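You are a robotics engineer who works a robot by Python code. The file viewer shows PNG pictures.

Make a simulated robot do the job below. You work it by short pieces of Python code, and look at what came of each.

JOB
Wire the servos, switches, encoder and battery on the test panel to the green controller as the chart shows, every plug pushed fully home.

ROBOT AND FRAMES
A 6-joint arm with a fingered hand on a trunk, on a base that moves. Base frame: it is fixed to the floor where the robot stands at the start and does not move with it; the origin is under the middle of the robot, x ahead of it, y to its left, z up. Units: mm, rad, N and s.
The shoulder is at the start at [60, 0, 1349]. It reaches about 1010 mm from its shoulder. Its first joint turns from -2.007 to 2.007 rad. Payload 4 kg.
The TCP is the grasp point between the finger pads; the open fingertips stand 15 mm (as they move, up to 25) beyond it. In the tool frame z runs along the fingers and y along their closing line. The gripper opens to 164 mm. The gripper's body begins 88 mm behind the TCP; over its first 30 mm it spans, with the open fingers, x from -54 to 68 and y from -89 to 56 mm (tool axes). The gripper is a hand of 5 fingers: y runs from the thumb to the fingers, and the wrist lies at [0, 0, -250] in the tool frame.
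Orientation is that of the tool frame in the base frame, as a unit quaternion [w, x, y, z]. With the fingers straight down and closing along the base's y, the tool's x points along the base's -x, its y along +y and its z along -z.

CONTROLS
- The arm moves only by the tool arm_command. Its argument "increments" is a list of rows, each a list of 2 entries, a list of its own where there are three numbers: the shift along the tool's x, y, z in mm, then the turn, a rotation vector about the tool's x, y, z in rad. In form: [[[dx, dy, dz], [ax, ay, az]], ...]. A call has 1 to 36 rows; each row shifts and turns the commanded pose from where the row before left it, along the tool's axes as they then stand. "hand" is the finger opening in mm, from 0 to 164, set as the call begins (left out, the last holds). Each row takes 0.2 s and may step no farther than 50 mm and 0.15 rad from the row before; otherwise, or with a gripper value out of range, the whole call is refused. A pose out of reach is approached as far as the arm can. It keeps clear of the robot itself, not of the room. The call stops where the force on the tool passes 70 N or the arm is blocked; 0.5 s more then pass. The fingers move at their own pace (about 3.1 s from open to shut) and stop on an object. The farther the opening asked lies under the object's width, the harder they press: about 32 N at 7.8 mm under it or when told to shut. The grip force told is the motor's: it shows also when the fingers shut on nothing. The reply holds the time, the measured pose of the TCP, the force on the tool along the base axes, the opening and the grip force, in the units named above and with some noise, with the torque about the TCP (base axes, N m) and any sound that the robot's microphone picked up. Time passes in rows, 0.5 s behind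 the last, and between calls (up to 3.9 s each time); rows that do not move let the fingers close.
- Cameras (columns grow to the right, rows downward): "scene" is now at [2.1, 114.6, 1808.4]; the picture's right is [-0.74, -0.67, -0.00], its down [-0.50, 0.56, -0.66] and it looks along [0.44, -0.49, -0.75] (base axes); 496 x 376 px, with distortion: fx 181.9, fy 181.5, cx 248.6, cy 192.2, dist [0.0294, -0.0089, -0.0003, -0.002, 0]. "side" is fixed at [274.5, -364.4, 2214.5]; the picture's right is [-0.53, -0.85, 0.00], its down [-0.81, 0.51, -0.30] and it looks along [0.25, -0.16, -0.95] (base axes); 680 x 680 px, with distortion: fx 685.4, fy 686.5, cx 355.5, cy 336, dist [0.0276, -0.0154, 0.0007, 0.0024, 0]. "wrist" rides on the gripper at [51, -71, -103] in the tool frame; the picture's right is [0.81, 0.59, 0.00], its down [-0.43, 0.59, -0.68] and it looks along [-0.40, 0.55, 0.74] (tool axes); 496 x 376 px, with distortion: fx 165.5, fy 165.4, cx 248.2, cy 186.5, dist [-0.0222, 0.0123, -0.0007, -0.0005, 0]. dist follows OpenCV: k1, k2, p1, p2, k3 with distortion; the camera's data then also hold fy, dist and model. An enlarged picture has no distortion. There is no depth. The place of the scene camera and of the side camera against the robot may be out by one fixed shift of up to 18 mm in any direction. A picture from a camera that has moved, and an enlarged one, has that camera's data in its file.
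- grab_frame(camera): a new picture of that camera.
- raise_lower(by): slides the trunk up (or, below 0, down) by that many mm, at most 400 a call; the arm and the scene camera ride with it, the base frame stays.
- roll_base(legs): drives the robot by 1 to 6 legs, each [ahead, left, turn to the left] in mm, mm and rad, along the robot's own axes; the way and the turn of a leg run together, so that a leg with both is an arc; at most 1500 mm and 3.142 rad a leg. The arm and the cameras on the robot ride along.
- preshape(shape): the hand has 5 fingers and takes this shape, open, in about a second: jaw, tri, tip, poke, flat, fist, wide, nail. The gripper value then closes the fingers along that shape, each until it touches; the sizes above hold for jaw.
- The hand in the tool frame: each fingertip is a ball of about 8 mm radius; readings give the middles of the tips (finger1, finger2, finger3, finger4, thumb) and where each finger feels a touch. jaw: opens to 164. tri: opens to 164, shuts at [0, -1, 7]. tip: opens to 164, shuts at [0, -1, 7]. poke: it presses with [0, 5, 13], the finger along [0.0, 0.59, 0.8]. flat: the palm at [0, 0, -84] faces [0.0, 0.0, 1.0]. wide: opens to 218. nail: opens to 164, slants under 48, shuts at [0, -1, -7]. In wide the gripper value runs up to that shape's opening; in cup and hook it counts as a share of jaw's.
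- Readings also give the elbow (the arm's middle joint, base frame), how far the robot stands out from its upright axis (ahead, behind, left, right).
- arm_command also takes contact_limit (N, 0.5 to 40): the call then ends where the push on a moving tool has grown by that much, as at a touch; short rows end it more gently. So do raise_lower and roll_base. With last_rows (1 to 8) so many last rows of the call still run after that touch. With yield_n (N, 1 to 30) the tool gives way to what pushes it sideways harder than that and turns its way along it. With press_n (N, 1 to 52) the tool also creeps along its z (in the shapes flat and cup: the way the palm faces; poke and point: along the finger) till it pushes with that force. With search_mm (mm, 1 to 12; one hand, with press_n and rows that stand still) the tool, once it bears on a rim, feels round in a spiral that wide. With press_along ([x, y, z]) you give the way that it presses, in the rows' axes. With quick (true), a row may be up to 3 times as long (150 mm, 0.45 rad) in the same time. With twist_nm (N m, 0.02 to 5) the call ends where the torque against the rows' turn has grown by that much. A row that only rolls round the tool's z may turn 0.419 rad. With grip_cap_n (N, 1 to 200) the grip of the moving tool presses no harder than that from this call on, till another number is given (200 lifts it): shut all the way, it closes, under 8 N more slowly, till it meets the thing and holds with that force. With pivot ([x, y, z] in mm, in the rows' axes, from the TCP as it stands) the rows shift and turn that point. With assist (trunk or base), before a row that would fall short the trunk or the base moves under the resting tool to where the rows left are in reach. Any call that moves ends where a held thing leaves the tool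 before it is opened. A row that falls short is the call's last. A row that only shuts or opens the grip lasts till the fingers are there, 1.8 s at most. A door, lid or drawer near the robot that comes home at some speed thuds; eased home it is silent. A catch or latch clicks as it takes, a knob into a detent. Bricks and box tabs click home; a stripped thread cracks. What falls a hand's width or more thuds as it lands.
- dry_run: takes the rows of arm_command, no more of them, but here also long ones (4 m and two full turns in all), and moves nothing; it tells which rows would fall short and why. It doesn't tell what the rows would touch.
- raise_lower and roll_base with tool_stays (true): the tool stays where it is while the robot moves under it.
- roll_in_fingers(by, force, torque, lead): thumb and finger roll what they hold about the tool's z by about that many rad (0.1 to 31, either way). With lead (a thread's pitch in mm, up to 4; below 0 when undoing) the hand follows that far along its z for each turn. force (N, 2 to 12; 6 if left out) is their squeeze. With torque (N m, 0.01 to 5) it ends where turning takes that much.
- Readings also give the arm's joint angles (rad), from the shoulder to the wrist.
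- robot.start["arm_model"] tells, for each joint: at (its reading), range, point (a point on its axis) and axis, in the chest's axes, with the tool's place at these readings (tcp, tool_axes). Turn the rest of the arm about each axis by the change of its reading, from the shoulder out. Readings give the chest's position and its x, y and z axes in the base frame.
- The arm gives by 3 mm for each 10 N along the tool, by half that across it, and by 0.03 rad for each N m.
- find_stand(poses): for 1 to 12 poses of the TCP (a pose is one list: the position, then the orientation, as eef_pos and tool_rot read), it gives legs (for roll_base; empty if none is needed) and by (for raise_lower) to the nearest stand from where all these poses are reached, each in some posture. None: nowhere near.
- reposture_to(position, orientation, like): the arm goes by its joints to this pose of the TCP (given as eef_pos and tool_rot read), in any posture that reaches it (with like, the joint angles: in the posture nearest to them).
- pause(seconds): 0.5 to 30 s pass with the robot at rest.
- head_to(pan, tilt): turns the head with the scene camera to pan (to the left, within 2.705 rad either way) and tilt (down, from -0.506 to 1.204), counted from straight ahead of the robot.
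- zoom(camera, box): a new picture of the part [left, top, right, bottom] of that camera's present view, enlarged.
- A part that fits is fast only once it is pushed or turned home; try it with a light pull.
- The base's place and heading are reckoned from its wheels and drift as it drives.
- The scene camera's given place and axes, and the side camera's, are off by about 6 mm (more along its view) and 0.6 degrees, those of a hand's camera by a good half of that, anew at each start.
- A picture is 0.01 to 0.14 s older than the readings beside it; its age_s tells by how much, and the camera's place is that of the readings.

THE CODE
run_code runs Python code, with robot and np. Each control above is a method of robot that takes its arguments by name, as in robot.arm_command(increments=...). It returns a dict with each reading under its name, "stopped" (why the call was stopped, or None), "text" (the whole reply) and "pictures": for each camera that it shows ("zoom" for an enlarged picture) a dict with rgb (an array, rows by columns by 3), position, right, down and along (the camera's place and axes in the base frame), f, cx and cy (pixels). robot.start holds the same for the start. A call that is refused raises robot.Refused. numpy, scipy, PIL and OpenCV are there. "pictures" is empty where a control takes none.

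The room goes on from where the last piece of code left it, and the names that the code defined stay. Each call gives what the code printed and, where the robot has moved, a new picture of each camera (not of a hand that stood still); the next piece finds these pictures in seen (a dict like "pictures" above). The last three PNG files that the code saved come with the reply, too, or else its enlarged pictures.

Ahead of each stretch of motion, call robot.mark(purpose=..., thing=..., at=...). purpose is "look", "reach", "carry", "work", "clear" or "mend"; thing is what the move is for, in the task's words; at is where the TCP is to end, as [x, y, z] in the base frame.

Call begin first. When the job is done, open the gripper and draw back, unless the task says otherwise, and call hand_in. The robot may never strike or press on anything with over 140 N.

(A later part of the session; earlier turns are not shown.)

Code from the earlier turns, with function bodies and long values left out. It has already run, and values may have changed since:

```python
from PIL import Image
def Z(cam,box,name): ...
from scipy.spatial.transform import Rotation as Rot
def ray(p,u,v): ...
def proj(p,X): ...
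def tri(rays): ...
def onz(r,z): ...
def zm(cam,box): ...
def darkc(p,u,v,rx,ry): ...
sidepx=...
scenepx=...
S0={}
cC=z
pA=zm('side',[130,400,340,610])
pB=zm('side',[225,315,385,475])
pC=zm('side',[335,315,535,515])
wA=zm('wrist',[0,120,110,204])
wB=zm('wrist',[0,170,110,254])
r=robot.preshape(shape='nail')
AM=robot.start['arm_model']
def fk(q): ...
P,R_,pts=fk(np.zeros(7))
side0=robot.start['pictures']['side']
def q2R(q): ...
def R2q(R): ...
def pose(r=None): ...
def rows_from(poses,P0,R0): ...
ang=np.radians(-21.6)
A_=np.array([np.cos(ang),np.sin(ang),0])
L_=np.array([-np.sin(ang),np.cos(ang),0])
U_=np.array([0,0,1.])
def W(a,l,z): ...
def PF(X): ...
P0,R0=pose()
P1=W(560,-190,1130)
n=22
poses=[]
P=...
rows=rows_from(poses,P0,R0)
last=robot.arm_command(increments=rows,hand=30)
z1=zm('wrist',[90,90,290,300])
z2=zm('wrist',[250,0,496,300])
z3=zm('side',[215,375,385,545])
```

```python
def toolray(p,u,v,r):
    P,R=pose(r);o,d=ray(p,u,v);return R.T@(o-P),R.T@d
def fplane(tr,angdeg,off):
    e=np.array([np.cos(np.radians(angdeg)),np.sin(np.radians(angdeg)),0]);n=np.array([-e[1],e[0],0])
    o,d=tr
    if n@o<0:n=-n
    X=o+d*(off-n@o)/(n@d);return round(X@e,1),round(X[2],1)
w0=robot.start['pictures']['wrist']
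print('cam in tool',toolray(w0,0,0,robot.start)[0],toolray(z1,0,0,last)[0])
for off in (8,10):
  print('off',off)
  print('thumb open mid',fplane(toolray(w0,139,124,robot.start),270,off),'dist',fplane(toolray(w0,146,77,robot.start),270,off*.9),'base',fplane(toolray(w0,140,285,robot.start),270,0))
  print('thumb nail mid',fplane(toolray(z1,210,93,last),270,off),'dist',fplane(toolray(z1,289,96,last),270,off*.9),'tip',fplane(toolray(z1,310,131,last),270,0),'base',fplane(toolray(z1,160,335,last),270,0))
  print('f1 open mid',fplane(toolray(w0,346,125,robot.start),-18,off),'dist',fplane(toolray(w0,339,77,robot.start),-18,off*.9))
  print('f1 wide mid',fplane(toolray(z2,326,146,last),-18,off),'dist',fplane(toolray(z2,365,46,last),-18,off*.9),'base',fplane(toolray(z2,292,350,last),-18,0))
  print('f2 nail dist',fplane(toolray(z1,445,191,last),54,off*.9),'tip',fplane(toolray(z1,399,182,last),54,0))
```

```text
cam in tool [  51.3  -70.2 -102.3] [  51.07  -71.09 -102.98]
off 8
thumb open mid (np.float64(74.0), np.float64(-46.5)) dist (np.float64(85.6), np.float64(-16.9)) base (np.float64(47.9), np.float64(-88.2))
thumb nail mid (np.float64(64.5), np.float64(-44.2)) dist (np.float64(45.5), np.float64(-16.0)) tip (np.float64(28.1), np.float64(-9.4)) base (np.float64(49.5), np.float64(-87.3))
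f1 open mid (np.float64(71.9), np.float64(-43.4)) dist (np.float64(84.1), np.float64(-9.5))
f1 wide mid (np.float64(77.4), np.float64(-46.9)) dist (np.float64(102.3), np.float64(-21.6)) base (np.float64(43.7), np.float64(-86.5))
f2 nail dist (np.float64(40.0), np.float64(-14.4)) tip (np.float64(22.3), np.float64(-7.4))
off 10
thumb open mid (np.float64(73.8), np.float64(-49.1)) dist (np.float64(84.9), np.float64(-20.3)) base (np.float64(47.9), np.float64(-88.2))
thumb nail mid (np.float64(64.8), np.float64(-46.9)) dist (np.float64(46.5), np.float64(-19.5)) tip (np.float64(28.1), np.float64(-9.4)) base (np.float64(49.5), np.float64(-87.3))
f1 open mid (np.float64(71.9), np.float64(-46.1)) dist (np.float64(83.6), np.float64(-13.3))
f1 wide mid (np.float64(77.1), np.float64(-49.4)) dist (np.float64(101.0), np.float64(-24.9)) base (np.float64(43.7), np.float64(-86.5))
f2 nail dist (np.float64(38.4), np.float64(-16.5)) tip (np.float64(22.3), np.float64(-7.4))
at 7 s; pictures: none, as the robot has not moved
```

```python
from scipy.optimize import least_squares
LIM=np.array(AM['range']);IDX=[0,1,3,4,5,6]
_,_,p0s=fk(np.zeros(7))
SH=np.array([60.7,0.68,0.3]);E0=p0s[3]-SH;W0=p0s[5]-p0s[3]
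L1=np.hypot(E0[0],E0[2]);L2=np.hypot(W0[0],W0[2]);a1=np.arctan2(E0[0],E0[2]);a2=np.arctan2(W0[0],W0[2])
def Rz(t):c,s=np.cos(t),np.sin(t);return np.array([[c,-s,0],[s,c,0],[0,0,1]])
def Ry(t):c,s=np.cos(t),np.sin(t);return np.array([[c,0,s],[0,1,0],[-s,0,c]])
RT0=np.array([[0,-1,0],[1,0,0],[0,0,1.]])
def ik(P,R,chest,hd):
    Rc=Rz(hd);p=Rc.T@(P-chest);Rl=Rc.T@R
    w=p-250*Rl[:,2]-SH
    yaw=np.arctan2(w[1],w[0]);rr=np.hypot(w[0],w[1]);d=np.hypot(rr,w[2])
    if d>L1+L2-1: return []
    g=np.arctan2(rr,w[2]);b=np.arccos((L1*L1+d*d-L2*L2)/(2*L1*d));e=np.pi-np.arccos((L1*L1+L2*L2-d*d)/(2*L1*L2))
    q2=g-b-a1;q4=e+a1-a2
    M=(Rz(yaw)@Ry(q2+q4)).T@Rl@RT0.T
    out=[]
    for sg in (1,-1):
        q6=sg*np.arccos(np.clip(M[2,2],-1,1));q5=np.arctan2(sg*M[1,2],sg*M[0,2]);q7=np.arctan2(sg*M[2,1],-sg*M[2,0])
        out.append(np.array([-yaw,q2,0,q4,q5,q6,q7]))
    return out
def margin(q): return float(min(np.min(q[IDX]-LIM[IDX,0]),np.min(LIM[IDX,1]-q[IDX])))
print(ik(*pose(),np.array(last['chest position']),0),last['joint angles'])
def GR(psi,th):
    h=np.array([np.cos(psi),np.sin(psi),0])
    z=np.sin(th)*h-np.cos(th)*U_;y=-(np.cos(th)*h+np.sin(th)*U_)
    return np.stack([np.cross(y,z),y,z],1)
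qq=np.array([.3,.6,0,1.5,.7,-.5,1.]);Pq,Rq,_=fk(qq);print(ik(Pq,Rq,np.zeros(3),0))
plugpx={'red1':(pA,(75,198),(130,205)),'red2':(pA,(62,263),(117,269)),'blk1':(pA,(604,320),(552,296)),'blk2':(pA,(578,384),(526,362)),
'yel1':(pB,(80,443),(154,437)),'yel2':(pB,(83,524),(157,519)),'teal1':(pB,(98,181),(168,162)),'teal2':(pB,(118,255),(188,235)),
'blue1':(pB,(501,209),(457,265)),'blue2':(pB,(565,258),(519,314)),'brown1':(pC,(160,236),(219,237)),'brown2':(pC,(153,300),(212,302)),
'grey1':(pC,(47,465),(97,425)),'grey2':(pC,(54,530),(111,499)),'green1':(pC,(284,58),(306,112)),'green2':(pC,(343,37),(364,90)),
'purp1':(pC,(526,99),(489,143)),'purp2':(pC,(573,143),(536,187)),'org1':(pC,(201,544),(256,518)),'org2':(pC,(229,609),(285,584))}
PL0={}
for k,(p,n_,b_) in plugpx.items():
    N=onz(ray(p,*n_),852);B=onz(ray(p,*b_),852);d=N-B
    PL0[k]=((N+B)/2,np.arctan2(d[1],d[0]));print(k,PF((N+B)/2),round(np.degrees(np.arctan2(d[1],d[0])-ang)))
S0['STOP']=S0['HOME']+(S0['HOME']-S0['ENCODER'])
for k in S0: print(k,PF(S0[k]))
```

```text
[array([ 0.77,  0.57,  0.  ,  1.75, -0.  ,  0.83,  1.15]), array([ 0.77,  0.57,  0.  ,  1.75,  3.14, -0.83, -1.99])] [0.771, 0.567, 0.0, 1.747, -0.005, 0.833, 1.155]
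[array([ 0.3 ,  0.6 ,  0.  ,  1.5 , -2.44,  0.5 , -2.14]), array([ 0.3,  0.6,  0. ,  1.5,  0.7, -0.5,  1. ])]
red1 [623.56 106.49 852.  ] 72
red2 [586.55 118.1  852.  ] 73
blk1 [ 507.91 -167.12  852.  ] -125
blk2 [ 473.52 -145.74  852.  ] -123
yel1 [675.32 -81.07 852.  ] 84
yel2 [636.85 -77.04 852.  ] 83
teal1 [ 804.45 -107.21  852.  ] 95
teal2 [ 766.21 -111.46  852.  ] 96
blue1 [ 741.18 -266.67  852.  ] -48
blue2 [ 711.73 -292.11  852.  ] -49
brown1 [ 692.8  -367.32  852.  ] 78
brown2 [ 655.17 -355.44  852.  ] 77
grey1 [ 583.58 -275.42  852.  ] 118
grey2 [ 543.16 -273.98  852.  ] 108
green1 [ 773.79 -449.39  852.  ] 9
green2 [ 780.63 -487.46  852.  ] 8
purp1 [ 727.67 -571.3   852.  ] -51
purp2 [ 695.58 -592.55  852.  ] -52
org1 [ 518.44 -354.79  852.  ] 104
org2 [ 479.32 -363.24  852.  ] 103
BATTERY [ 864.13  170.19 1021.16]
BASE [ 864.07   91.8  1022.29]
SHOULDER [ 863.96   13.5  1023.52]
ELBOW [ 863.84  -64.74 1024.78]
WRIST [ 864.08 -142.73 1025.64]
GRIP [ 863.92 -220.79 1027.04]
SLIDE [ 863.8  -298.71 1028.37]
ENCODER [ 863.64 -376.39 1029.81]
HOME [ 863.42 -453.97 1031.24]
PWR [862.87  19.37 912.94]
1 [862.83 -25.57 913.61]
2 [862.92 -70.42 914.28]
3 [ 863.12 -115.06  914.29]
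4 [ 863.13 -159.89  915.13]
5 [ 863.07 -204.76  915.93]
6 [ 863.07 -249.5   916.63]
ENC [ 863.1  -294.31  917.31]
A [ 862.9  -338.95  918.3 ]
B [ 862.76 -383.61  919.28]
STOP [ 863.19 -531.56 1032.66]
at 7 s; pictures: none, as the robot has not moved
```

```python
TH=np.radians(57)
def pinch2tcp(Pp,R): return Pp-R@np.array([0,20.6,7])
tasks={}
for k,(C,psi) in PL0.items():
    R=GR(psi,TH);tasks[k]=(pinch2tcp(C-9*np.array([np.cos(psi),np.sin(psi),0]),R),R)
for k in S0:
    R=GR(ang,TH);tasks[k]=(pinch2tcp(S0[k]-20*A_,R),R)
def evalstand(ab,lb,zc,hd):
    ch=W(ab,lb,zc);res={}
    for k,(P,R) in tasks.items():
        s=ik(P,R,ch,ang+hd);res[k]=[margin(q) for q in s] if s else [-9,-9]
    return res
for zc in (1349,1250,1440):
  for ab in (50,120,190):
    for lb in (250,100,-50,-200,-350,-500):
        res=evalstand(ab,lb,zc,np.arctan2(-190-lb,650-ab))
        bad=[k for k,v in res.items() if max(v)<0.05]
        print(zc,ab,lb,len(bad),bad)
```

```text
1349 50 250 23 ['yel1', 'yel2', 'teal1', 'teal2', 'brown1', 'brown2', 'grey1', 'grey2', 'green1', 'green2', 'purp1', 'purp2', 'org1', 'org2', 'BATTERY', 'SLIDE', 'ENCODER', 'HOME', '6', 'ENC', 'A', 'B', 'STOP']
1349 50 100 20 ['yel1', 'yel2', 'teal1', 'teal2', 'brown1', 'brown2', 'grey1', 'grey2', 'green1', 'green2', 'purp1', 'org1', 'org2', 'BATTERY', 'BASE', 'SHOULDER', 'HOME', 'PWR', '1', 'STOP']
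1349 50 -50 16 ['teal1', 'teal2', 'brown1', 'brown2', 'grey1', 'grey2', 'org1', 'org2', 'SHOULDER', 'ELBOW', 'WRIST', 'PWR', '1', '2', '3', '4']
1349 50 -200 14 ['blk1', 'teal1', 'teal2', 'brown1', 'grey1', 'org1', 'WRIST', 'GRIP', 'SLIDE', '3', '4', '5', '6', 'ENC']
1349 50 -350 11 ['blk1', 'blk2', 'teal1', 'teal2', 'grey1', 'SLIDE', 'ENCODER', '6', 'ENC', 'A', 'B']
1349 50 -500 13 ['blk1', 'blk2', 'teal1', 'teal2', 'green1', 'green2', 'BATTERY', 'BASE', 'ENCODER', 'HOME', 'PWR', 'B', 'STOP']
1349 120 250 22 ['yel1', 'yel2', 'teal1', 'teal2', 'blue1', 'blue2', 'brown1', 'brown2', 'grey1', 'grey2', 'green1', 'green2', 'purp1', 'purp2', 'org1', 'org2', 'BATTERY', 'ENCODER', 'HOME', 'A', 'B', 'STOP']
1349 120 100 17 ['teal1', 'teal2', 'brown1', 'brown2', 'grey1', 'grey2', 'green2', 'purp1', 'purp2', 'org1', 'org2', 'BATTERY', 'BASE', 'SHOULDER', 'PWR', '1', 'STOP']
1349 120 -50 18 ['teal1', 'teal2', 'brown1', 'brown2', 'grey1', 'grey2', 'purp1', 'purp2', 'org1', 'org2', 'SHOULDER', 'ELBOW', 'WRIST', 'PWR', '1', '2', '3', '4']
1349 120 -200 9 ['grey1', 'WRIST', 'GRIP', 'SLIDE', '3', '4', '5', '6', 'ENC']
1349 120 -350 8 ['blk1', 'blk2', 'SLIDE', 'ENCODER', '6', 'ENC', 'A', 'B']
1349 120 -500 9 ['blk1', 'blk2', 'green1', 'green2', 'BATTERY', 'ENCODER', 'HOME', 'B', 'STOP']
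1349 190 250 20 ['yel1', 'yel2', 'teal1', 'teal2', 'blue1', 'blue2', 'brown1', 'brown2', 'grey1', 'grey2', 'green1', 'green2', 'purp1', 'purp2', 'org1', 'org2', 'BATTERY', 'HOME', 'B', 'STOP']
1349 190 100 16 ['teal1', 'teal2', 'blue2', 'brown1', 'brown2', 'grey1', 'grey2', 'purp1', 'purp2', 'org1', 'org2', 'BATTERY', 'BASE', 'SHOULDER', 'PWR', '1']
1349 190 -50 16 ['teal1', 'brown1', 'brown2', 'grey1', 'purp1', 'purp2', 'org1', 'org2', 'SHOULDER', 'ELBOW', 'WRIST', 'PWR', '1', '2', '3', '4']
1349 190 -200 9 ['purp2', 'WRIST', 'GRIP', 'SLIDE', '3', '4', '5', '6', 'ENC']
1349 190 -350 7 ['GRIP', 'SLIDE', 'ENCODER', '6', 'ENC', 'A', 'B']
1349 190 -500 9 ['blk1', 'blk2', 'green1', 'green2', 'BATTERY', 'ENCODER', 'HOME', 'B', 'STOP']
1250 50 250 21 ['yel1', 'yel2', 'teal1', 'teal2', 'brown1', 'brown2', 'grey1', 'grey2', 'green1', 'green2', 'purp1', 'purp2', 'org1', 'org2', 'BATTERY', 'ENCODER', 'HOME', 'ENC', 'A', 'B', 'STOP']
1250 50 100 17 ['yel1', 'yel2', 'teal1', 'teal2', 'brown1', 'brown2', 'grey1', 'grey2', 'green1', 'green2', 'org1', 'org2', 'BASE', 'SHOULDER', 'PWR', '1', 'STOP']
1250 50 -50 14 ['teal1', 'teal2', 'brown1', 'brown2', 'grey1', 'grey2', 'org1', 'org2', 'ELBOW', 'PWR', '1', '2', '3', '4']
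1250 50 -200 15 ['blk1', 'teal1', 'teal2', 'brown1', 'grey1', 'grey2', 'org1', 'org2', 'WRIST', 'GRIP', '3', '4', '5', '6', 'ENC']
1250 50 -350 9 ['blk1', 'blk2', 'grey1', 'SLIDE', 'ENCODER', '6', 'ENC', 'A', 'B']
1250 50 -500 9 ['blk1', 'blk2', 'teal1', 'green1', 'green2', 'BATTERY', 'BASE', 'HOME', 'B']
1250 120 250 20 ['yel1', 'yel2', 'teal1', 'teal2', 'blue1', 'blue2', 'brown1', 'brown2', 'grey1', 'grey2', 'green1', 'green2', 'purp1', 'purp2', 'org1', 'org2', 'BATTERY', 'HOME', 'B', 'STOP']
1250 120 100 15 ['teal1', 'teal2', 'brown1', 'brown2', 'grey1', 'grey2', 'purp1', 'purp2', 'org1', 'org2', 'BASE', 'SHOULDER', 'PWR', '1', 'STOP']
1250 120 -50 18 ['teal1', 'teal2', 'brown1', 'brown2', 'grey1', 'grey2', 'purp1', 'purp2', 'org1', 'org2', 'SHOULDER', 'ELBOW', 'WRIST', 'PWR', '1', '2', '3', '4']
1250 120 -200 8 ['grey1', 'WRIST', 'GRIP', '3', '4', '5', '6', 'ENC']
1250 120 -350 8 ['blk1', 'blk2', 'SLIDE', 'ENCODER', '6', 'ENC', 'A', 'B']
1250 120 -500 8 ['blk1', 'blk2', 'green1', 'green2', 'BATTERY', 'HOME', 'B', 'STOP']
1250 190 250 17 ['yel1', 'yel2', 'teal1', 'teal2', 'blue1', 'blue2', 'brown1', 'brown2', 'grey1', 'grey2', 'green1', 'green2', 'org1', 'org2', 'BATTERY', 'HOME', 'STOP']
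1250 190 100 14 ['teal1', 'teal2', 'brown1', 'brown2', 'grey1', 'grey2', 'purp1', 'purp2', 'org1', 'org2', 'BASE', 'SHOULDER', 'PWR', '1']
1250 190 -50 17 ['teal1', 'brown1', 'brown2', 'grey1', 'grey2', 'purp1', 'purp2', 'org1', 'org2', 'SHOULDER', 'ELBOW', 'WRIST', 'PWR', '1', '2', '3', '4']
1250 190 -200 8 ['purp2', 'WRIST', 'GRIP', '3', '4', '5', '6', 'ENC']
1250 190 -350 6 ['SLIDE', 'ENCODER', '6', 'ENC', 'A', 'B']
1250 190 -500 7 ['blk1', 'blk2', 'green1', 'green2', 'HOME', 'B', 'STOP']
1440 50 250 24 ['yel1', 'yel2', 'teal1', 'teal2', 'brown1', 'brown2', 'grey1', 'grey2', 'green1', 'green2', 'purp1', 'purp2', 'org1', 'org2', 'BATTERY', 'SLIDE', 'ENCODER', 'HOME', '5', '6', 'ENC', 'A', 'B', 'STOP']
1440 50 100 23 ['yel1', 'yel2', 'teal1', 'teal2', 'brown1', 'brown2', 'grey1', 'grey2', 'green1', 'green2', 'purp1', 'purp2', 'org1', 'org2', 'BATTERY', 'BASE', 'SHOULDER', 'HOME', 'PWR', '1', 'A', 'B', 'STOP']
1440 50 -50 17 ['teal1', 'teal2', 'brown1', 'brown2', 'grey1', 'grey2', 'green2', 'org1', 'org2', 'SHOULDER', 'ELBOW', 'WRIST', 'PWR', '1', '2', '3', '4']
1440 50 -200 17 ['blk1', 'teal1', 'teal2', 'brown1', 'brown2', 'grey1', 'grey2', 'org1', 'org2', 'WRIST', 'GRIP', 'SLIDE', '3', '4', '5', '6', 'ENC']
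1440 50 -350 13 ['blk1', 'blk2', 'teal1', 'teal2', 'grey1', 'BATTERY', 'GRIP', 'SLIDE', 'ENCODER', '6', 'ENC', 'A', 'B']
1440 50 -500 16 ['blk1', 'blk2', 'teal1', 'teal2', 'green1', 'green2', 'BATTERY', 'BASE', 'SHOULDER', 'ENCODER', 'HOME', 'PWR', '1', '2', 'B', 'STOP']
1440 120 250 24 ['yel1', 'yel2', 'teal1', 'teal2', 'blue1', 'blue2', 'brown1', 'brown2', 'grey1', 'grey2', 'green1', 'green2', 'purp1', 'purp2', 'org1', 'org2', 'BATTERY', 'BASE', 'ENCODER', 'HOME', 'ENC', 'A', 'B', 'STOP']
1440 120 100 19 ['yel1', 'teal1', 'teal2', 'brown1', 'brown2', 'grey1', 'grey2', 'green1', 'green2', 'purp1', 'purp2', 'org1', 'org2', 'BATTERY', 'BASE', 'SHOULDER', 'PWR', '1', 'STOP']
1440 120 -50 18 ['teal1', 'teal2', 'brown1', 'brown2', 'grey1', 'grey2', 'purp1', 'purp2', 'org1', 'org2', 'SHOULDER', 'ELBOW', 'WRIST', 'PWR', '1', '2', '3', '4']
1440 120 -200 11 ['teal1', 'grey1', 'WRIST', 'GRIP', 'SLIDE', '2', '3', '4', '5', '6', 'ENC']
1440 120 -350 12 ['blk1', 'blk2', 'teal1', 'GRIP', 'SLIDE', 'ENCODER', 'HOME', '5', '6', 'ENC', 'A', 'B']
1440 120 -500 14 ['blk1', 'blk2', 'teal1', 'teal2', 'green1', 'green2', 'BATTERY', 'BASE', 'ENCODER', 'HOME', 'PWR', 'A', 'B', 'STOP']
1440 190 250 22 ['yel1', 'yel2', 'teal1', 'teal2', 'blue1', 'blue2', 'brown1', 'brown2', 'grey1', 'grey2', 'green1', 'green2', 'purp1', 'purp2', 'org1', 'org2', 'BATTERY', 'BASE', 'HOME', 'A', 'B', 'STOP']
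1440 190 100 19 ['teal1', 'teal2', 'blue2', 'brown1', 'brown2', 'grey1', 'grey2', 'green1', 'green2', 'purp1', 'purp2', 'org1', 'org2', 'BATTERY', 'BASE', 'SHOULDER', 'PWR', '1', 'STOP']
1440 190 -50 18 ['teal1', 'teal2', 'brown1', 'brown2', 'grey1', 'grey2', 'purp1', 'purp2', 'org1', 'org2', 'SHOULDER', 'ELBOW', 'WRIST', 'PWR', '1', '2', '3', '4']
1440 190 -200 10 ['purp2', 'WRIST', 'GRIP', 'SLIDE', '2', '3', '4', '5', '6', 'ENC']
1440 190 -350 8 ['GRIP', 'SLIDE', 'ENCODER', '5', '6', 'ENC', 'A', 'B']
1440 190 -500 10 ['blk1', 'blk2', 'green1', 'green2', 'BATTERY', 'ENCODER', 'HOME', 'A', 'B', 'STOP']
at 7 s; pictures: none, as the robot has not moved
```

```python
np.set_printoptions(precision=4,suppress=True,linewidth=170)
for i in range(4):
    g=robot.grab_frame(camera='wrist');p=g['pictures']['wrist']
    print(p['position'],p['right'],p['along'],g.get('eef_pos'),g.get('tool_rot'),g.get('clock'))
print(g.keys());print(g['text'])
np.set_printoptions(precision=2,suppress=True,linewidth=170)
def look(cam,X,half,p=None):
    p=p or robot.grab_frame(camera=cam)['pictures'][cam]
    u,v=proj(p,X);H,Wd=p['rgb'].shape[:2];hx=half;hy=half*H/Wd
    u=np.clip(u,hx,Wd-hx);v=np.clip(v,hy,H-hy)
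    return zm(cam,[u-hx,v-hy,u+hx,v+hy])
def sv(p,n): Image.fromarray(p['rgb'] if isinstance(p,dict) else p).save(n+'.png')
za=look('wrist',S0['A'],45);sv(za,'a')
zb=look('wrist',PL0['grey1'][0],45);sv(zb,'b')
zc=look('wrist',PL0['blk1'][0],45);sv(zc,'c')
```

```text
[ 524.2 -333.  1232.4] [ 0.5565 -0.8309 -0.0062] [-0.5681 -0.375  -0.7325] None None None
[ 524.2 -333.  1232.4] [ 0.5565 -0.8309 -0.0062] [-0.5681 -0.375  -0.7325] None None None
[ 524.2 -333.  1232.4] [ 0.5565 -0.8309 -0.0062] [-0.5681 -0.375  -0.7325] None None None
[ 524.2 -333.  1232.4] [ 0.5565 -0.8309 -0.0062] [-0.5681 -0.375  -0.7325] None None None
dict_keys(['stopped', 'text', 'taken', 'pictures'])
taken
at 7 s; pictures: a.png, b.png, c.png
```

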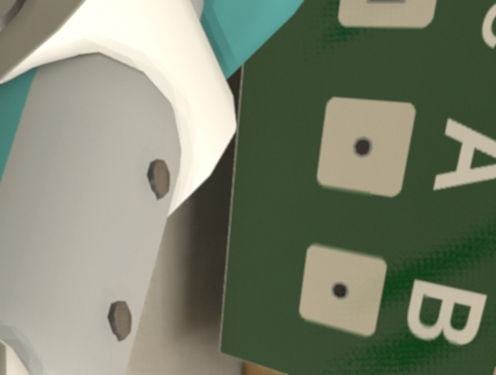

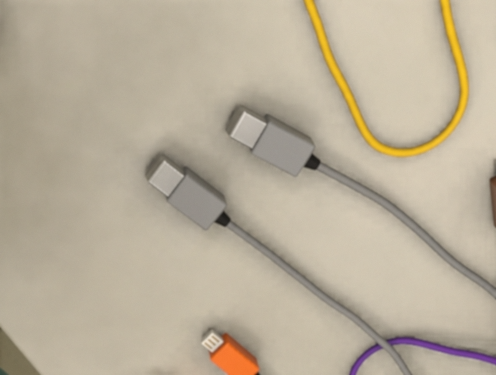

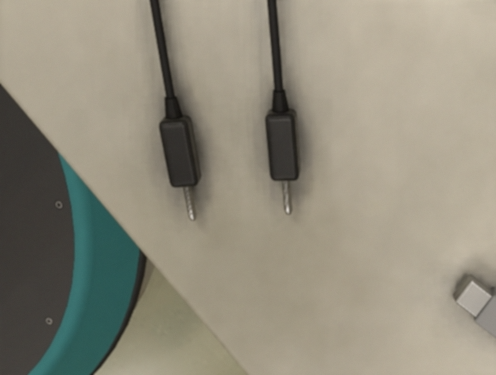

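```python
CTRL=['PWR','1','2','3','4','5','6','ENC','A','B'];DEV=['BATTERY','BASE','SHOULDER','ELBOW','WRIST','GRIP','SLIDE','ENCODER','HOME','STOP']
def camR(p):
    M=np.stack([p['right'],p['down'],p['along']],1);u,s,vt=np.linalg.svd(M);return u@vt
OBS=[];STAND=0
def addobs(cam,p,u,v,name,stand=None,sig=0.7):
    o,d=ray(p,u,v);c=camR(p).T@d
    OBS.append(dict(cam=cam,st=STAND if stand is None else stand,o=o,R=camR(p),d=c,name=name,sig=max(sig/p['f'],2e-4)))
for k,(p,u,v) in sidepx.items(): addobs('side',p,*(darkc(p,u,v,16,7) if k!='4' else (u,v)),k)
for k,(p,u,v) in scenepx.items(): addobs('scene',p,*darkc(p,u,v,8,6),k)
for p,L in ((wA,{'B':(191,143),'A':(250,189),'ENC':(304,231),'6':(352,271),'ENCODER':(47,240)}),(wB,{'SLIDE':(174,97),'GRIP':(280,163),'WRIST':(369,220)}),(za,{'A':(362,147),'B':(340,290)})):
    for k,(u,v) in L.items():
        uu,vv=darkc(p,u,v,9,9) if k in('A','B') and p is wA else (darkc(p,u,v,14,14) if p is za else (u,v))
        addobs('wrist',p,uu,vv,k,sig=0.7 if k in ('A','B') else 1.2)
# plug nose/pin tips as free points
for k,(ps,pw) in {'blk1tip':((pA,615,326),(zc,288,213)),'blk2tip':((pA,590,390),(zc,192,219))}.items():
    addobs('side',*ps,k,sig=1.5);addobs('wrist',*pw,k,sig=1.5)
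addobs('scene',cC,432,126,'blk1tip',sig=1.5);addobs('scene',cC,429,161,'blk2tip',sig=1.5)
CAL={'panel':np.array([735.,-487.,915.,ang,45.,78.3,110.,0.,0.]),'wrist':np.zeros(6),'side':np.zeros(6),'scene':np.zeros(6),'st':{0:np.zeros(3)},'pts':{}}
def sockw(name,pn=None):
    pn=CAL['panel'] if pn is None else pn
    a=np.array([np.cos(pn[3]),np.sin(pn[3]),0]);l=np.array([-a[1],a[0],0])
    if name in CTRL: return pn[:3]-l*pn[4]*(CTRL.index(name)-4.5)
    return pn[:3]-l*(pn[5]*(DEV.index(name)-4.5)+pn[7])+U_*pn[6]+a*pn[8]
PIV=np.array([650.,-400,0])
def st2w(X,s): return Rz(s[2])@(X-PIV)+PIV+np.array([s[0],s[1],0])
def w2st(X,s): return Rz(-s[2])@(X-PIV-np.array([s[0],s[1],0]))+PIV
def truecam(cam,o,R,e,s):
    o=o+R@e[:3];R=R@Rot.from_rotvec(e[3:]).as_matrix()
    if cam!='side': o=st2w(o,s);R=Rz(s[2])@R
    return o,R
def calib(verbose=True):
    sts=sorted({o['st'] for o in OBS if o['cam']!='side'}-{0});pts=sorted({o['name'] for o in OBS}-set(CTRL+DEV))
    for k in pts:
        if k not in CAL['pts']:
            CAL['pts'][k]=tri([(o['o'],o['R']@o['d']) for o in OBS if o['name']==k])[0]
    x0=np.concatenate([CAL['panel'],CAL['wrist'],CAL['side'],CAL['scene']]+[CAL['st'].get(s,np.zeros(3)) for s in sts]+[CAL['pts'][k] for k in pts])
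    def unp(x):
        d={'panel':x[:9],'wrist':x[9:15],'side':x[15:21],'scene':x[21:27],'st':{0:np.zeros(3)},'pts':{}};i=27
        for s in sts: d['st'][s]=x[i:i+3];i+=3
        for k in pts: d['pts'][k]=x[i:i+3];i+=3
        return d
    def res(x,raw=False):
        d=unp(x);out=[];rw=[];cache={}
        for o in OBS:
            X=d['pts'][o['name']] if o['name'] in d['pts'] else sockw(o['name'],d['panel'])
            key=(o['cam'],o['st'],o['o'].tobytes(),o['R'].tobytes())
            if key not in cache: cache[key]=truecam(o['cam'],o['o'],o['R'],d[o['cam']],d['st'].get(o['st'],np.zeros(3)))
            c,R=cache[key];v=R.T@(X-c);n=np.linalg.norm(v);e=v/n-o['d']
            out.append(e/np.hypot(o['sig'],0.08/n));rw.append(np.linalg.norm(e)*n)
        if raw: return np.array(rw)
        out+= [d['wrist']/np.array([3,3,4,.006,.006,.006]),d['side']/np.array([12,12,14,.01,.01,.01]),d['scene']/np.array([12,12,14,.01,.01,.01])]
        out+= [d['st'][s]/np.array([25,25,.03]) for s in sts]
        return np.concatenate(out)
    s=least_squares(res,x0,x_scale='jac',loss='soft_l1',f_scale=2.)
    CAL.update(unp(s.x));rw=res(s.x,True)
    sd=np.sqrt(np.diag(np.linalg.pinv(s.jac.T@s.jac)))
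    if verbose:
        with np.printoptions(precision=4):
            for k in ('panel','wrist','side','scene'): print(k,CAL[k])
            print('sd panel',sd[:9],'wrist',sd[9:15]);print('st',CAL['st'])
        for c in ('wrist','side','scene'):
            m=[r_ for r_,o in zip(rw,OBS) if o['cam']==c];print(c,len(m),'rms',round(np.sqrt(np.mean(np.square(m))),2),'max',round(max(m),2))
    return rw
rw=calib();print(CAL['pts'])
def fix(cam,p):
    "picture with corrected camera pose, in the frame of the present readings"
    s=CAL['st'].get(STAND,np.zeros(3))
    o,R=truecam(cam,np.array(p['position']),camR(p),CAL[cam],s)
    o=w2st(o,s);R=Rz(-s[2])@R
    q=dict(p);q.update(position=o,right=R[:,0],down=R[:,1],along=R[:,2],raw=p,cam=cam);return q
def sock(name): return w2st(sockw(name),CAL['st'].get(STAND,np.zeros(3)))
def pang(): return CAL['panel'][3]-CAL['st'].get(STAND,np.zeros(3))[2]
```

```text
panel [ 751.5252 -496.6085  896.3785   -0.3671   45.6404   79.3779  113.9534   -0.0623    0.0288]
wrist [ 0.8345  0.3589  1.1833  0.0008 -0.0017  0.001 ]
side [  7.9145 -10.0765   1.3297   0.0033  -0.0086  -0.0075]
scene [ 6.0483 -4.8729  2.0901 -0.0061 -0.0024  0.0036]
sd panel [4.1076 2.5219 4.7465 0.0049 0.3758 0.6616 1.1565 0.199  0.8081] wrist [2.35   2.7815 3.0224 0.0035 0.0031 0.0038]
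st {0: array([0., 0., 0.])}
wrist 12 rms 0.44 max 0.86
side 22 rms 0.09 max 0.28
scene 21 rms 0.2 max 0.55
{'blk1tip': array([ 404.46, -361.78,  828.22]), 'blk2tip': array([ 379.87, -329.56,  827.17])}
at 7 s; pictures: none, as the robot has not moved
```

```python
z=zm('scene',[60,170,330,376]);sv(z,'a');zs=fix('scene',z)
z=zm('scene',[240,150,496,376]);sv(z,'b');zs2=fix('scene',z)
z=zm('wrist',[0,0,260,330]);sv(z,'c')
ang=CAL['panel'][3]
A_=np.array([np.cos(ang),np.sin(ang),0]);L_=np.array([-np.sin(ang),np.cos(ang),0])
TZ=822.
for k,(p,n_,b_) in plugpx.items():
    p=fix('side',p)
    N=onz(ray(p,*n_),TZ+6);B=onz(ray(p,*b_),TZ+6);d=N-B
    PL0[k]=((N+B)/2,np.arctan2(d[1],d[0]));print(k,PF((N+B)/2),round(np.degrees(np.arctan2(d[1],d[0])-ang)))
for k in CTRL+DEV: print(k,PF(sock(k)))
sf=fix('side',side0)
for nm,uv in {'front left':(89,580),'front right':(554,490),'back right':(497,270),'panel bl':(91,346),'panel br':(483,277),'wood':(600,679)}.items():
    print(nm,PF(onz(ray(sf,*uv),TZ)))
```

```text
red1 [640.47 107.44 828.  ] 72
red2 [602.67 119.27 828.  ] 73
blk1 [ 522.16 -172.01  828.  ] -125
blk2 [ 487.1  -150.21  828.  ] -123
yel1 [693.11 -84.16 828.  ] 84
yel2 [653.82 -80.06 828.  ] 83
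teal1 [ 825.01 -110.82  828.  ] 95
teal2 [ 785.92 -115.17  828.  ] 96
blue1 [ 760.1  -273.56  828.  ] -48
blue2 [ 729.99 -299.49  828.  ] -49
brown1 [ 710.57 -376.14  828.  ] 78
brown2 [ 672.19 -364.01  828.  ] 77
grey1 [ 599.25 -282.43  828.  ] 118
grey2 [ 558.03 -280.96  828.  ] 108
green1 [ 793.08 -459.8   828.  ] 9
green2 [ 800.   -498.58  828.  ] 8
purp1 [ 745.83 -583.85  828.  ] -51
purp2 [ 713.08 -605.43  828.  ] -52
org1 [ 532.77 -363.28  828.  ] 104
org2 [ 492.89 -371.86  828.  ] 103
PWR [879.69  11.58 896.38]
1 [879.69 -34.06 896.38]
2 [879.69 -79.7  896.38]
3 [ 879.69 -125.34  896.38]
4 [ 879.69 -170.98  896.38]
5 [ 879.69 -216.62  896.38]
6 [ 879.69 -262.26  896.38]
ENC [ 879.69 -307.9   896.38]
A [ 879.69 -353.54  896.38]
B [ 879.69 -399.18  896.38]
BATTERY [ 879.72  163.46 1010.33]
BASE [ 879.72   84.08 1010.33]
SHOULDER [ 879.72    4.71 1010.33]
ELBOW [ 879.72  -74.67 1010.33]
WRIST [ 879.72 -154.05 1010.33]
GRIP [ 879.72 -233.43 1010.33]
SLIDE [ 879.72 -312.81 1010.33]
ENCODER [ 879.72 -392.18 1010.33]
HOME [ 879.72 -471.56 1010.33]
STOP [ 879.72 -550.94 1010.33]
front left [444.51 267.65 822.  ]
front right [ 442.83 -651.14  822.  ]
back right [ 920.69 -656.9   822.  ]
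panel bl [912.62 232.32 822.  ]
panel br [ 910.37 -622.97  822.  ]
wood [ 103.69 -640.45  822.  ]
at 7 s; pictures: a.png, b.png, c.png
```

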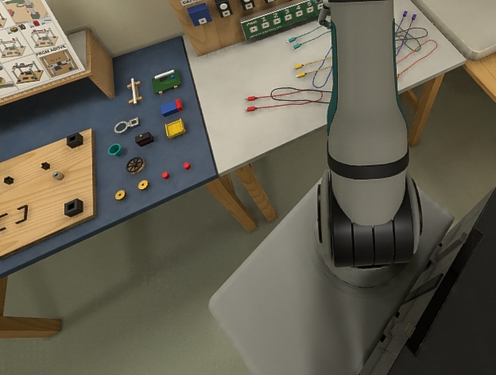

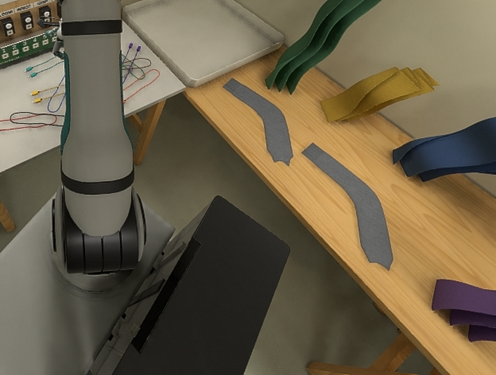

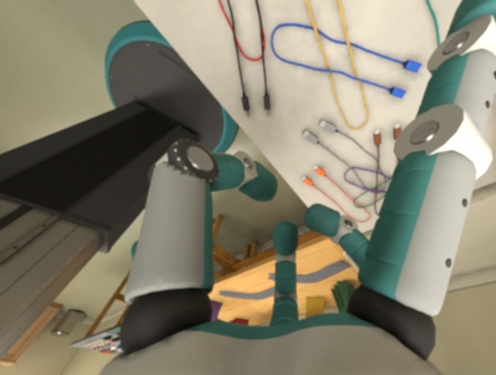

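```python
for p,uv in ((zs,(250,232)),(zs,(271,219)),(zs2,(138,162)),(zs,(58,330)),(zs2,(310,372))):
    print(PF(onz(ray(p,*uv),0)))
def picktask(C,psi,th=TH,back=9):
    R=GR(psi,th);Pp=C-back*np.array([np.cos(psi),np.sin(psi),0]);Pp[2]=TZ+8.5
    return pinch2tcp(Pp,R),R
def instask(k,gap=0,th=TH):
    R=GR(pang(),th);return pinch2tcp(sock(k)-(20+gap)*A_+2.5*U_,R),R
def table(names,zcs,abs_,lbs):
    for zc in zcs:
        for ab in abs_:
            for lb in lbs:
                ch=W(ab,lb,zc);hd=np.arctan2(-190-lb,650-ab)*0.7;s=''
                for k in names:
                    P,R=picktask(*PL0[k]) if k in PL0 else instask(k)
                    q=ik(P,R,ch,ang+hd)
                    if not q: s+=f' {k}:--    ';continue
                    q=q[1];side='L' if q[6]>0 else 'R'
                    s+=f' {k}:{side}{margin(q):5.2f}'
                print(zc,ab,lb,s)
table(['red1','red2','PWR','BATTERY','yel1','yel2','1','SHOULDER','3','BASE'],[1349,1250,1150],[150,200],[330,280,200,130,-100,-200,-280])
```

```text
[496.39 334.85   0.  ]
[504.61 226.86   0.  ]
[ 511.35 -614.56    0.  ]
[ 507.16 1139.19   -0.  ]
[-593.2  -725.84    0.  ]
1349 150 330  red1:R 0.20 red2:R 0.14 PWR:R 0.18 BATTERY:R 0.02 yel1:--     yel2:--     1:R 0.29 SHOULDER:R 0.31 3:R 0.58 BASE:R 0.14
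1349 150 280  red1:R 0.15 red2:R 0.07 PWR:R 0.09 BATTERY:R-0.05 yel1:--     yel2:--     1:R 0.17 SHOULDER:R 0.20 3:R 0.41 BASE:R 0.06
1349 150 200  red1:R 0.04 red2:R-0.05 PWR:R-0.02 BATTERY:R-0.13 yel1:R-0.20 yel2:R-0.07 1:R 0.04 SHOULDER:R 0.06 3:R 0.20 BASE:R-0.04
1349 150 130  red1:R-0.05 red2:L-0.13 PWR:R-0.08 BATTERY:L-0.08 yel1:R 0.01 yel2:R 0.09 1:R-0.04 SHOULDER:R-0.03 3:R 0.07 BASE:R-0.12
1349 150 -100  red1:L-0.07 red2:L 0.02 PWR:L-0.07 BATTERY:L 0.24 yel1:R 0.15 yel2:R 0.04 1:L-0.10 SHOULDER:L-0.02 3:R-0.13 BASE:L 0.09
1349 150 -200  red1:L-0.11 red2:L-0.04 PWR:L 0.03 BATTERY:L 0.47 yel1:R 0.09 yel2:R-0.03 1:L-0.03 SHOULDER:L 0.11 3:L-0.10 BASE:L 0.27
1349 150 -280  red1:R-0.11 red2:L-0.12 PWR:L 0.16 BATTERY:L 0.69 yel1:R 0.07 yel2:R-0.06 1:L 0.07 SHOULDER:L 0.26 3:L-0.04 BASE:L 0.45
1349 200 330  red1:R 0.13 red2:R 0.06 PWR:R 0.09 BATTERY:R-0.03 yel1:--     yel2:--     1:R 0.19 SHOULDER:R 0.22 3:R 0.44 BASE:R 0.07
1349 200 280  red1:R 0.06 red2:R-0.02 PWR:R 0.01 BATTERY:R-0.08 yel1:--     yel2:R-0.25 1:R 0.09 SHOULDER:R 0.12 3:R 0.29 BASE:R 0.00
1349 200 200  red1:R-0.07 red2:L-0.13 PWR:R-0.07 BATTERY:R-0.13 yel1:R-0.07 yel2:R 0.01 1:R-0.03 SHOULDER:R 0.01 3:R 0.11 BASE:R-0.08
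1349 200 130  red1:L-0.10 red2:L-0.00 PWR:R-0.12 BATTERY:L-0.10 yel1:R 0.08 yel2:R 0.15 1:R-0.09 SHOULDER:R-0.07 3:R-0.00 BASE:R-0.13
1349 200 -100  red1:L 0.06 red2:L 0.14 PWR:L-0.11 BATTERY:L 0.16 yel1:R 0.02 yel2:R-0.08 1:L-0.13 SHOULDER:L-0.06 3:R-0.14 BASE:L 0.03
1349 200 -200  red1:L-0.00 red2:L 0.05 PWR:L-0.03 BATTERY:L 0.37 yel1:R-0.05 yel2:L-0.11 1:L-0.08 SHOULDER:L 0.05 3:L-0.13 BASE:L 0.19
1349 200 -280  red1:L-0.08 red2:L-0.04 PWR:L 0.07 BATTERY:L 0.56 yel1:R-0.08 yel2:L-0.08 1:L 0.00 SHOULDER:L 0.17 3:L-0.09 BASE:L 0.35
1250 150 330  red1:R 0.18 red2:R 0.17 PWR:R 0.27 BATTERY:R 0.13 yel1:--     yel2:--     1:R 0.39 SHOULDER:R 0.51 3:R 0.65 BASE:R 0.31
1250 150 280  red1:R 0.19 red2:R 0.11 PWR:R 0.17 BATTERY:R 0.03 yel1:--     yel2:R-0.27 1:R 0.27 SHOULDER:R 0.39 3:R 0.50 BASE:R 0.20
1250 150 200  red1:R 0.10 red2:R 0.01 PWR:R 0.04 BATTERY:R-0.12 yel1:R-0.13 yel2:R-0.06 1:R 0.11 SHOULDER:R 0.21 3:R 0.30 BASE:R 0.04
1250 150 130  red1:R 0.01 red2:R-0.08 PWR:R-0.05 BATTERY:L-0.03 yel1:R 0.01 yel2:R 0.07 1:R 0.01 SHOULDER:R 0.06 3:R 0.15 BASE:R-0.10
1250 150 -100  red1:R-0.14 red2:L-0.05 PWR:L-0.02 BATTERY:L 0.43 yel1:R 0.20 yel2:R 0.10 1:L-0.07 SHOULDER:L 0.08 3:R-0.12 BASE:L 0.25
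1250 150 -200  red1:R-0.10 red2:L-0.11 PWR:L 0.11 BATTERY:L 0.67 yel1:R 0.15 yel2:R 0.04 1:L 0.03 SHOULDER:L 0.27 3:L-0.07 BASE:L 0.46
1250 150 -280  red1:R-0.05 red2:R-0.11 PWR:L 0.25 BATTERY:L 0.79 yel1:R 0.13 yel2:R 0.01 1:L 0.16 SHOULDER:L 0.45 3:L 0.01 BASE:L 0.65
1250 200 330  red1:R 0.16 red2:R 0.10 PWR:R 0.18 BATTERY:R 0.08 yel1:--     yel2:R-0.36 1:R 0.28 SHOULDER:R 0.42 3:R 0.53 BASE:R 0.24
1250 200 280  red1:R 0.10 red2:R 0.03 PWR:R 0.09 BATTERY:R-0.00 yel1:R-0.27 yel2:R-0.18 1:R 0.18 SHOULDER:R 0.31 3:R 0.39 BASE:R 0.14
1250 200 200  red1:R-0.00 red2:R-0.09 PWR:R-0.02 BATTERY:R-0.13 yel1:R-0.06 yel2:R-0.00 1:R 0.04 SHOULDER:R 0.15 3:R 0.21 BASE:R 0.00
1250 200 130  red1:R-0.10 red2:L-0.08 PWR:R-0.08 BATTERY:L-0.05 yel1:R 0.07 yel2:R 0.12 1:R-0.04 SHOULDER:R 0.02 3:R 0.08 BASE:R-0.11
1250 200 -100  red1:L-0.01 red2:L 0.07 PWR:L-0.06 BATTERY:L 0.35 yel1:R 0.08 yel2:R-0.02 1:L-0.10 SHOULDER:L 0.04 3:R-0.13 BASE:L 0.19
1250 200 -200  red1:L-0.07 red2:L-0.01 PWR:L 0.04 BATTERY:L 0.57 yel1:R 0.02 yel2:R-0.10 1:L-0.02 SHOULDER:L 0.21 3:L-0.10 BASE:L 0.38
1250 200 -280  red1:L-0.13 red2:L-0.09 PWR:L 0.17 BATTERY:L 0.74 yel1:R-0.01 yel2:R-0.13 1:L 0.08 SHOULDER:L 0.37 3:L-0.04 BASE:L 0.55
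1150 150 330  red1:R 0.12 red2:R 0.15 PWR:R 0.46 BATTERY:R 0.40 yel1:--     yel2:R-0.44 1:R 0.58 SHOULDER:R 0.79 3:R 0.80 BASE:R 0.64
1150 150 280  red1:R 0.19 red2:R 0.21 PWR:R 0.34 BATTERY:R 0.22 yel1:R-0.37 yel2:R-0.28 1:R 0.45 SHOULDER:R 0.70 3:R 0.69 BASE:R 0.50
1150 150 200  red1:R 0.21 red2:R 0.14 PWR:R 0.16 BATTERY:R-0.10 yel1:R-0.16 yel2:R-0.11 1:R 0.26 SHOULDER:R 0.51 3:R 0.48 BASE:R 0.23
1150 150 130  red1:R 0.15 red2:R 0.07 PWR:R 0.03 BATTERY:L 0.10 yel1:R-0.04 yel2:R 0.01 1:R 0.12 SHOULDER:R 0.28 3:R 0.32 BASE:R-0.04
1150 150 -100  red1:R 0.03 red2:R-0.06 PWR:L 0.07 BATTERY:L 0.72 yel1:R 0.26 yel2:R 0.22 1:L-0.01 SHOULDER:L 0.31 3:R-0.11 BASE:L 0.56
1150 150 -200  red1:R 0.04 red2:R-0.03 PWR:L 0.26 BATTERY:L 0.86 yel1:R 0.27 yel2:R 0.18 1:L 0.16 SHOULDER:L 0.60 3:L-0.01 BASE:L 0.74
1150 150 -280  red1:R 0.08 red2:R 0.02 PWR:L 0.43 BATTERY:L 0.78 yel1:R 0.27 yel2:R 0.16 1:L 0.32 SHOULDER:L 0.73 3:L 0.13 BASE:L 0.86
1150 200 330  red1:R 0.15 red2:R 0.17 PWR:R 0.37 BATTERY:R 0.34 yel1:R-0.44 yel2:R-0.35 1:R 0.47 SHOULDER:R 0.64 3:R 0.70 BASE:R 0.50
1150 200 280  red1:R 0.20 red2:R 0.14 PWR:R 0.26 BATTERY:R 0.18 yel1:R-0.28 yel2:R-0.22 1:R 0.36 SHOULDER:R 0.55 3:R 0.58 BASE:R 0.43
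1150 200 200  red1:R 0.12 red2:R 0.05 PWR:R 0.11 BATTERY:R-0.11 yel1:R-0.11 yel2:R-0.06 1:R 0.19 SHOULDER:R 0.43 3:R 0.39 BASE:R 0.19
1150 200 130  red1:R 0.05 red2:R-0.03 PWR:R-0.00 BATTERY:L 0.08 yel1:R 0.01 yel2:R 0.05 1:R 0.07 SHOULDER:R 0.23 3:R 0.24 BASE:R-0.06
1150 200 -100  red1:R-0.10 red2:L-0.10 PWR:L 0.03 BATTERY:L 0.58 yel1:R 0.20 yel2:R 0.12 1:L-0.04 SHOULDER:L 0.27 3:R-0.12 BASE:L 0.44
1150 200 -200  red1:R-0.07 red2:R-0.13 PWR:L 0.19 BATTERY:L 0.78 yel1:R 0.16 yel2:R 0.06 1:L 0.11 SHOULDER:L 0.46 3:L-0.04 BASE:L 0.60
1150 200 -280  red1:R-0.02 red2:R-0.07 PWR:L 0.35 BATTERY:L 0.74 yel1:R 0.15 yel2:R 0.04 1:L 0.25 SHOULDER:L 0.59 3:L 0.08 BASE:L 0.76
at 7 s; pictures: none, as the robot has not moved
```

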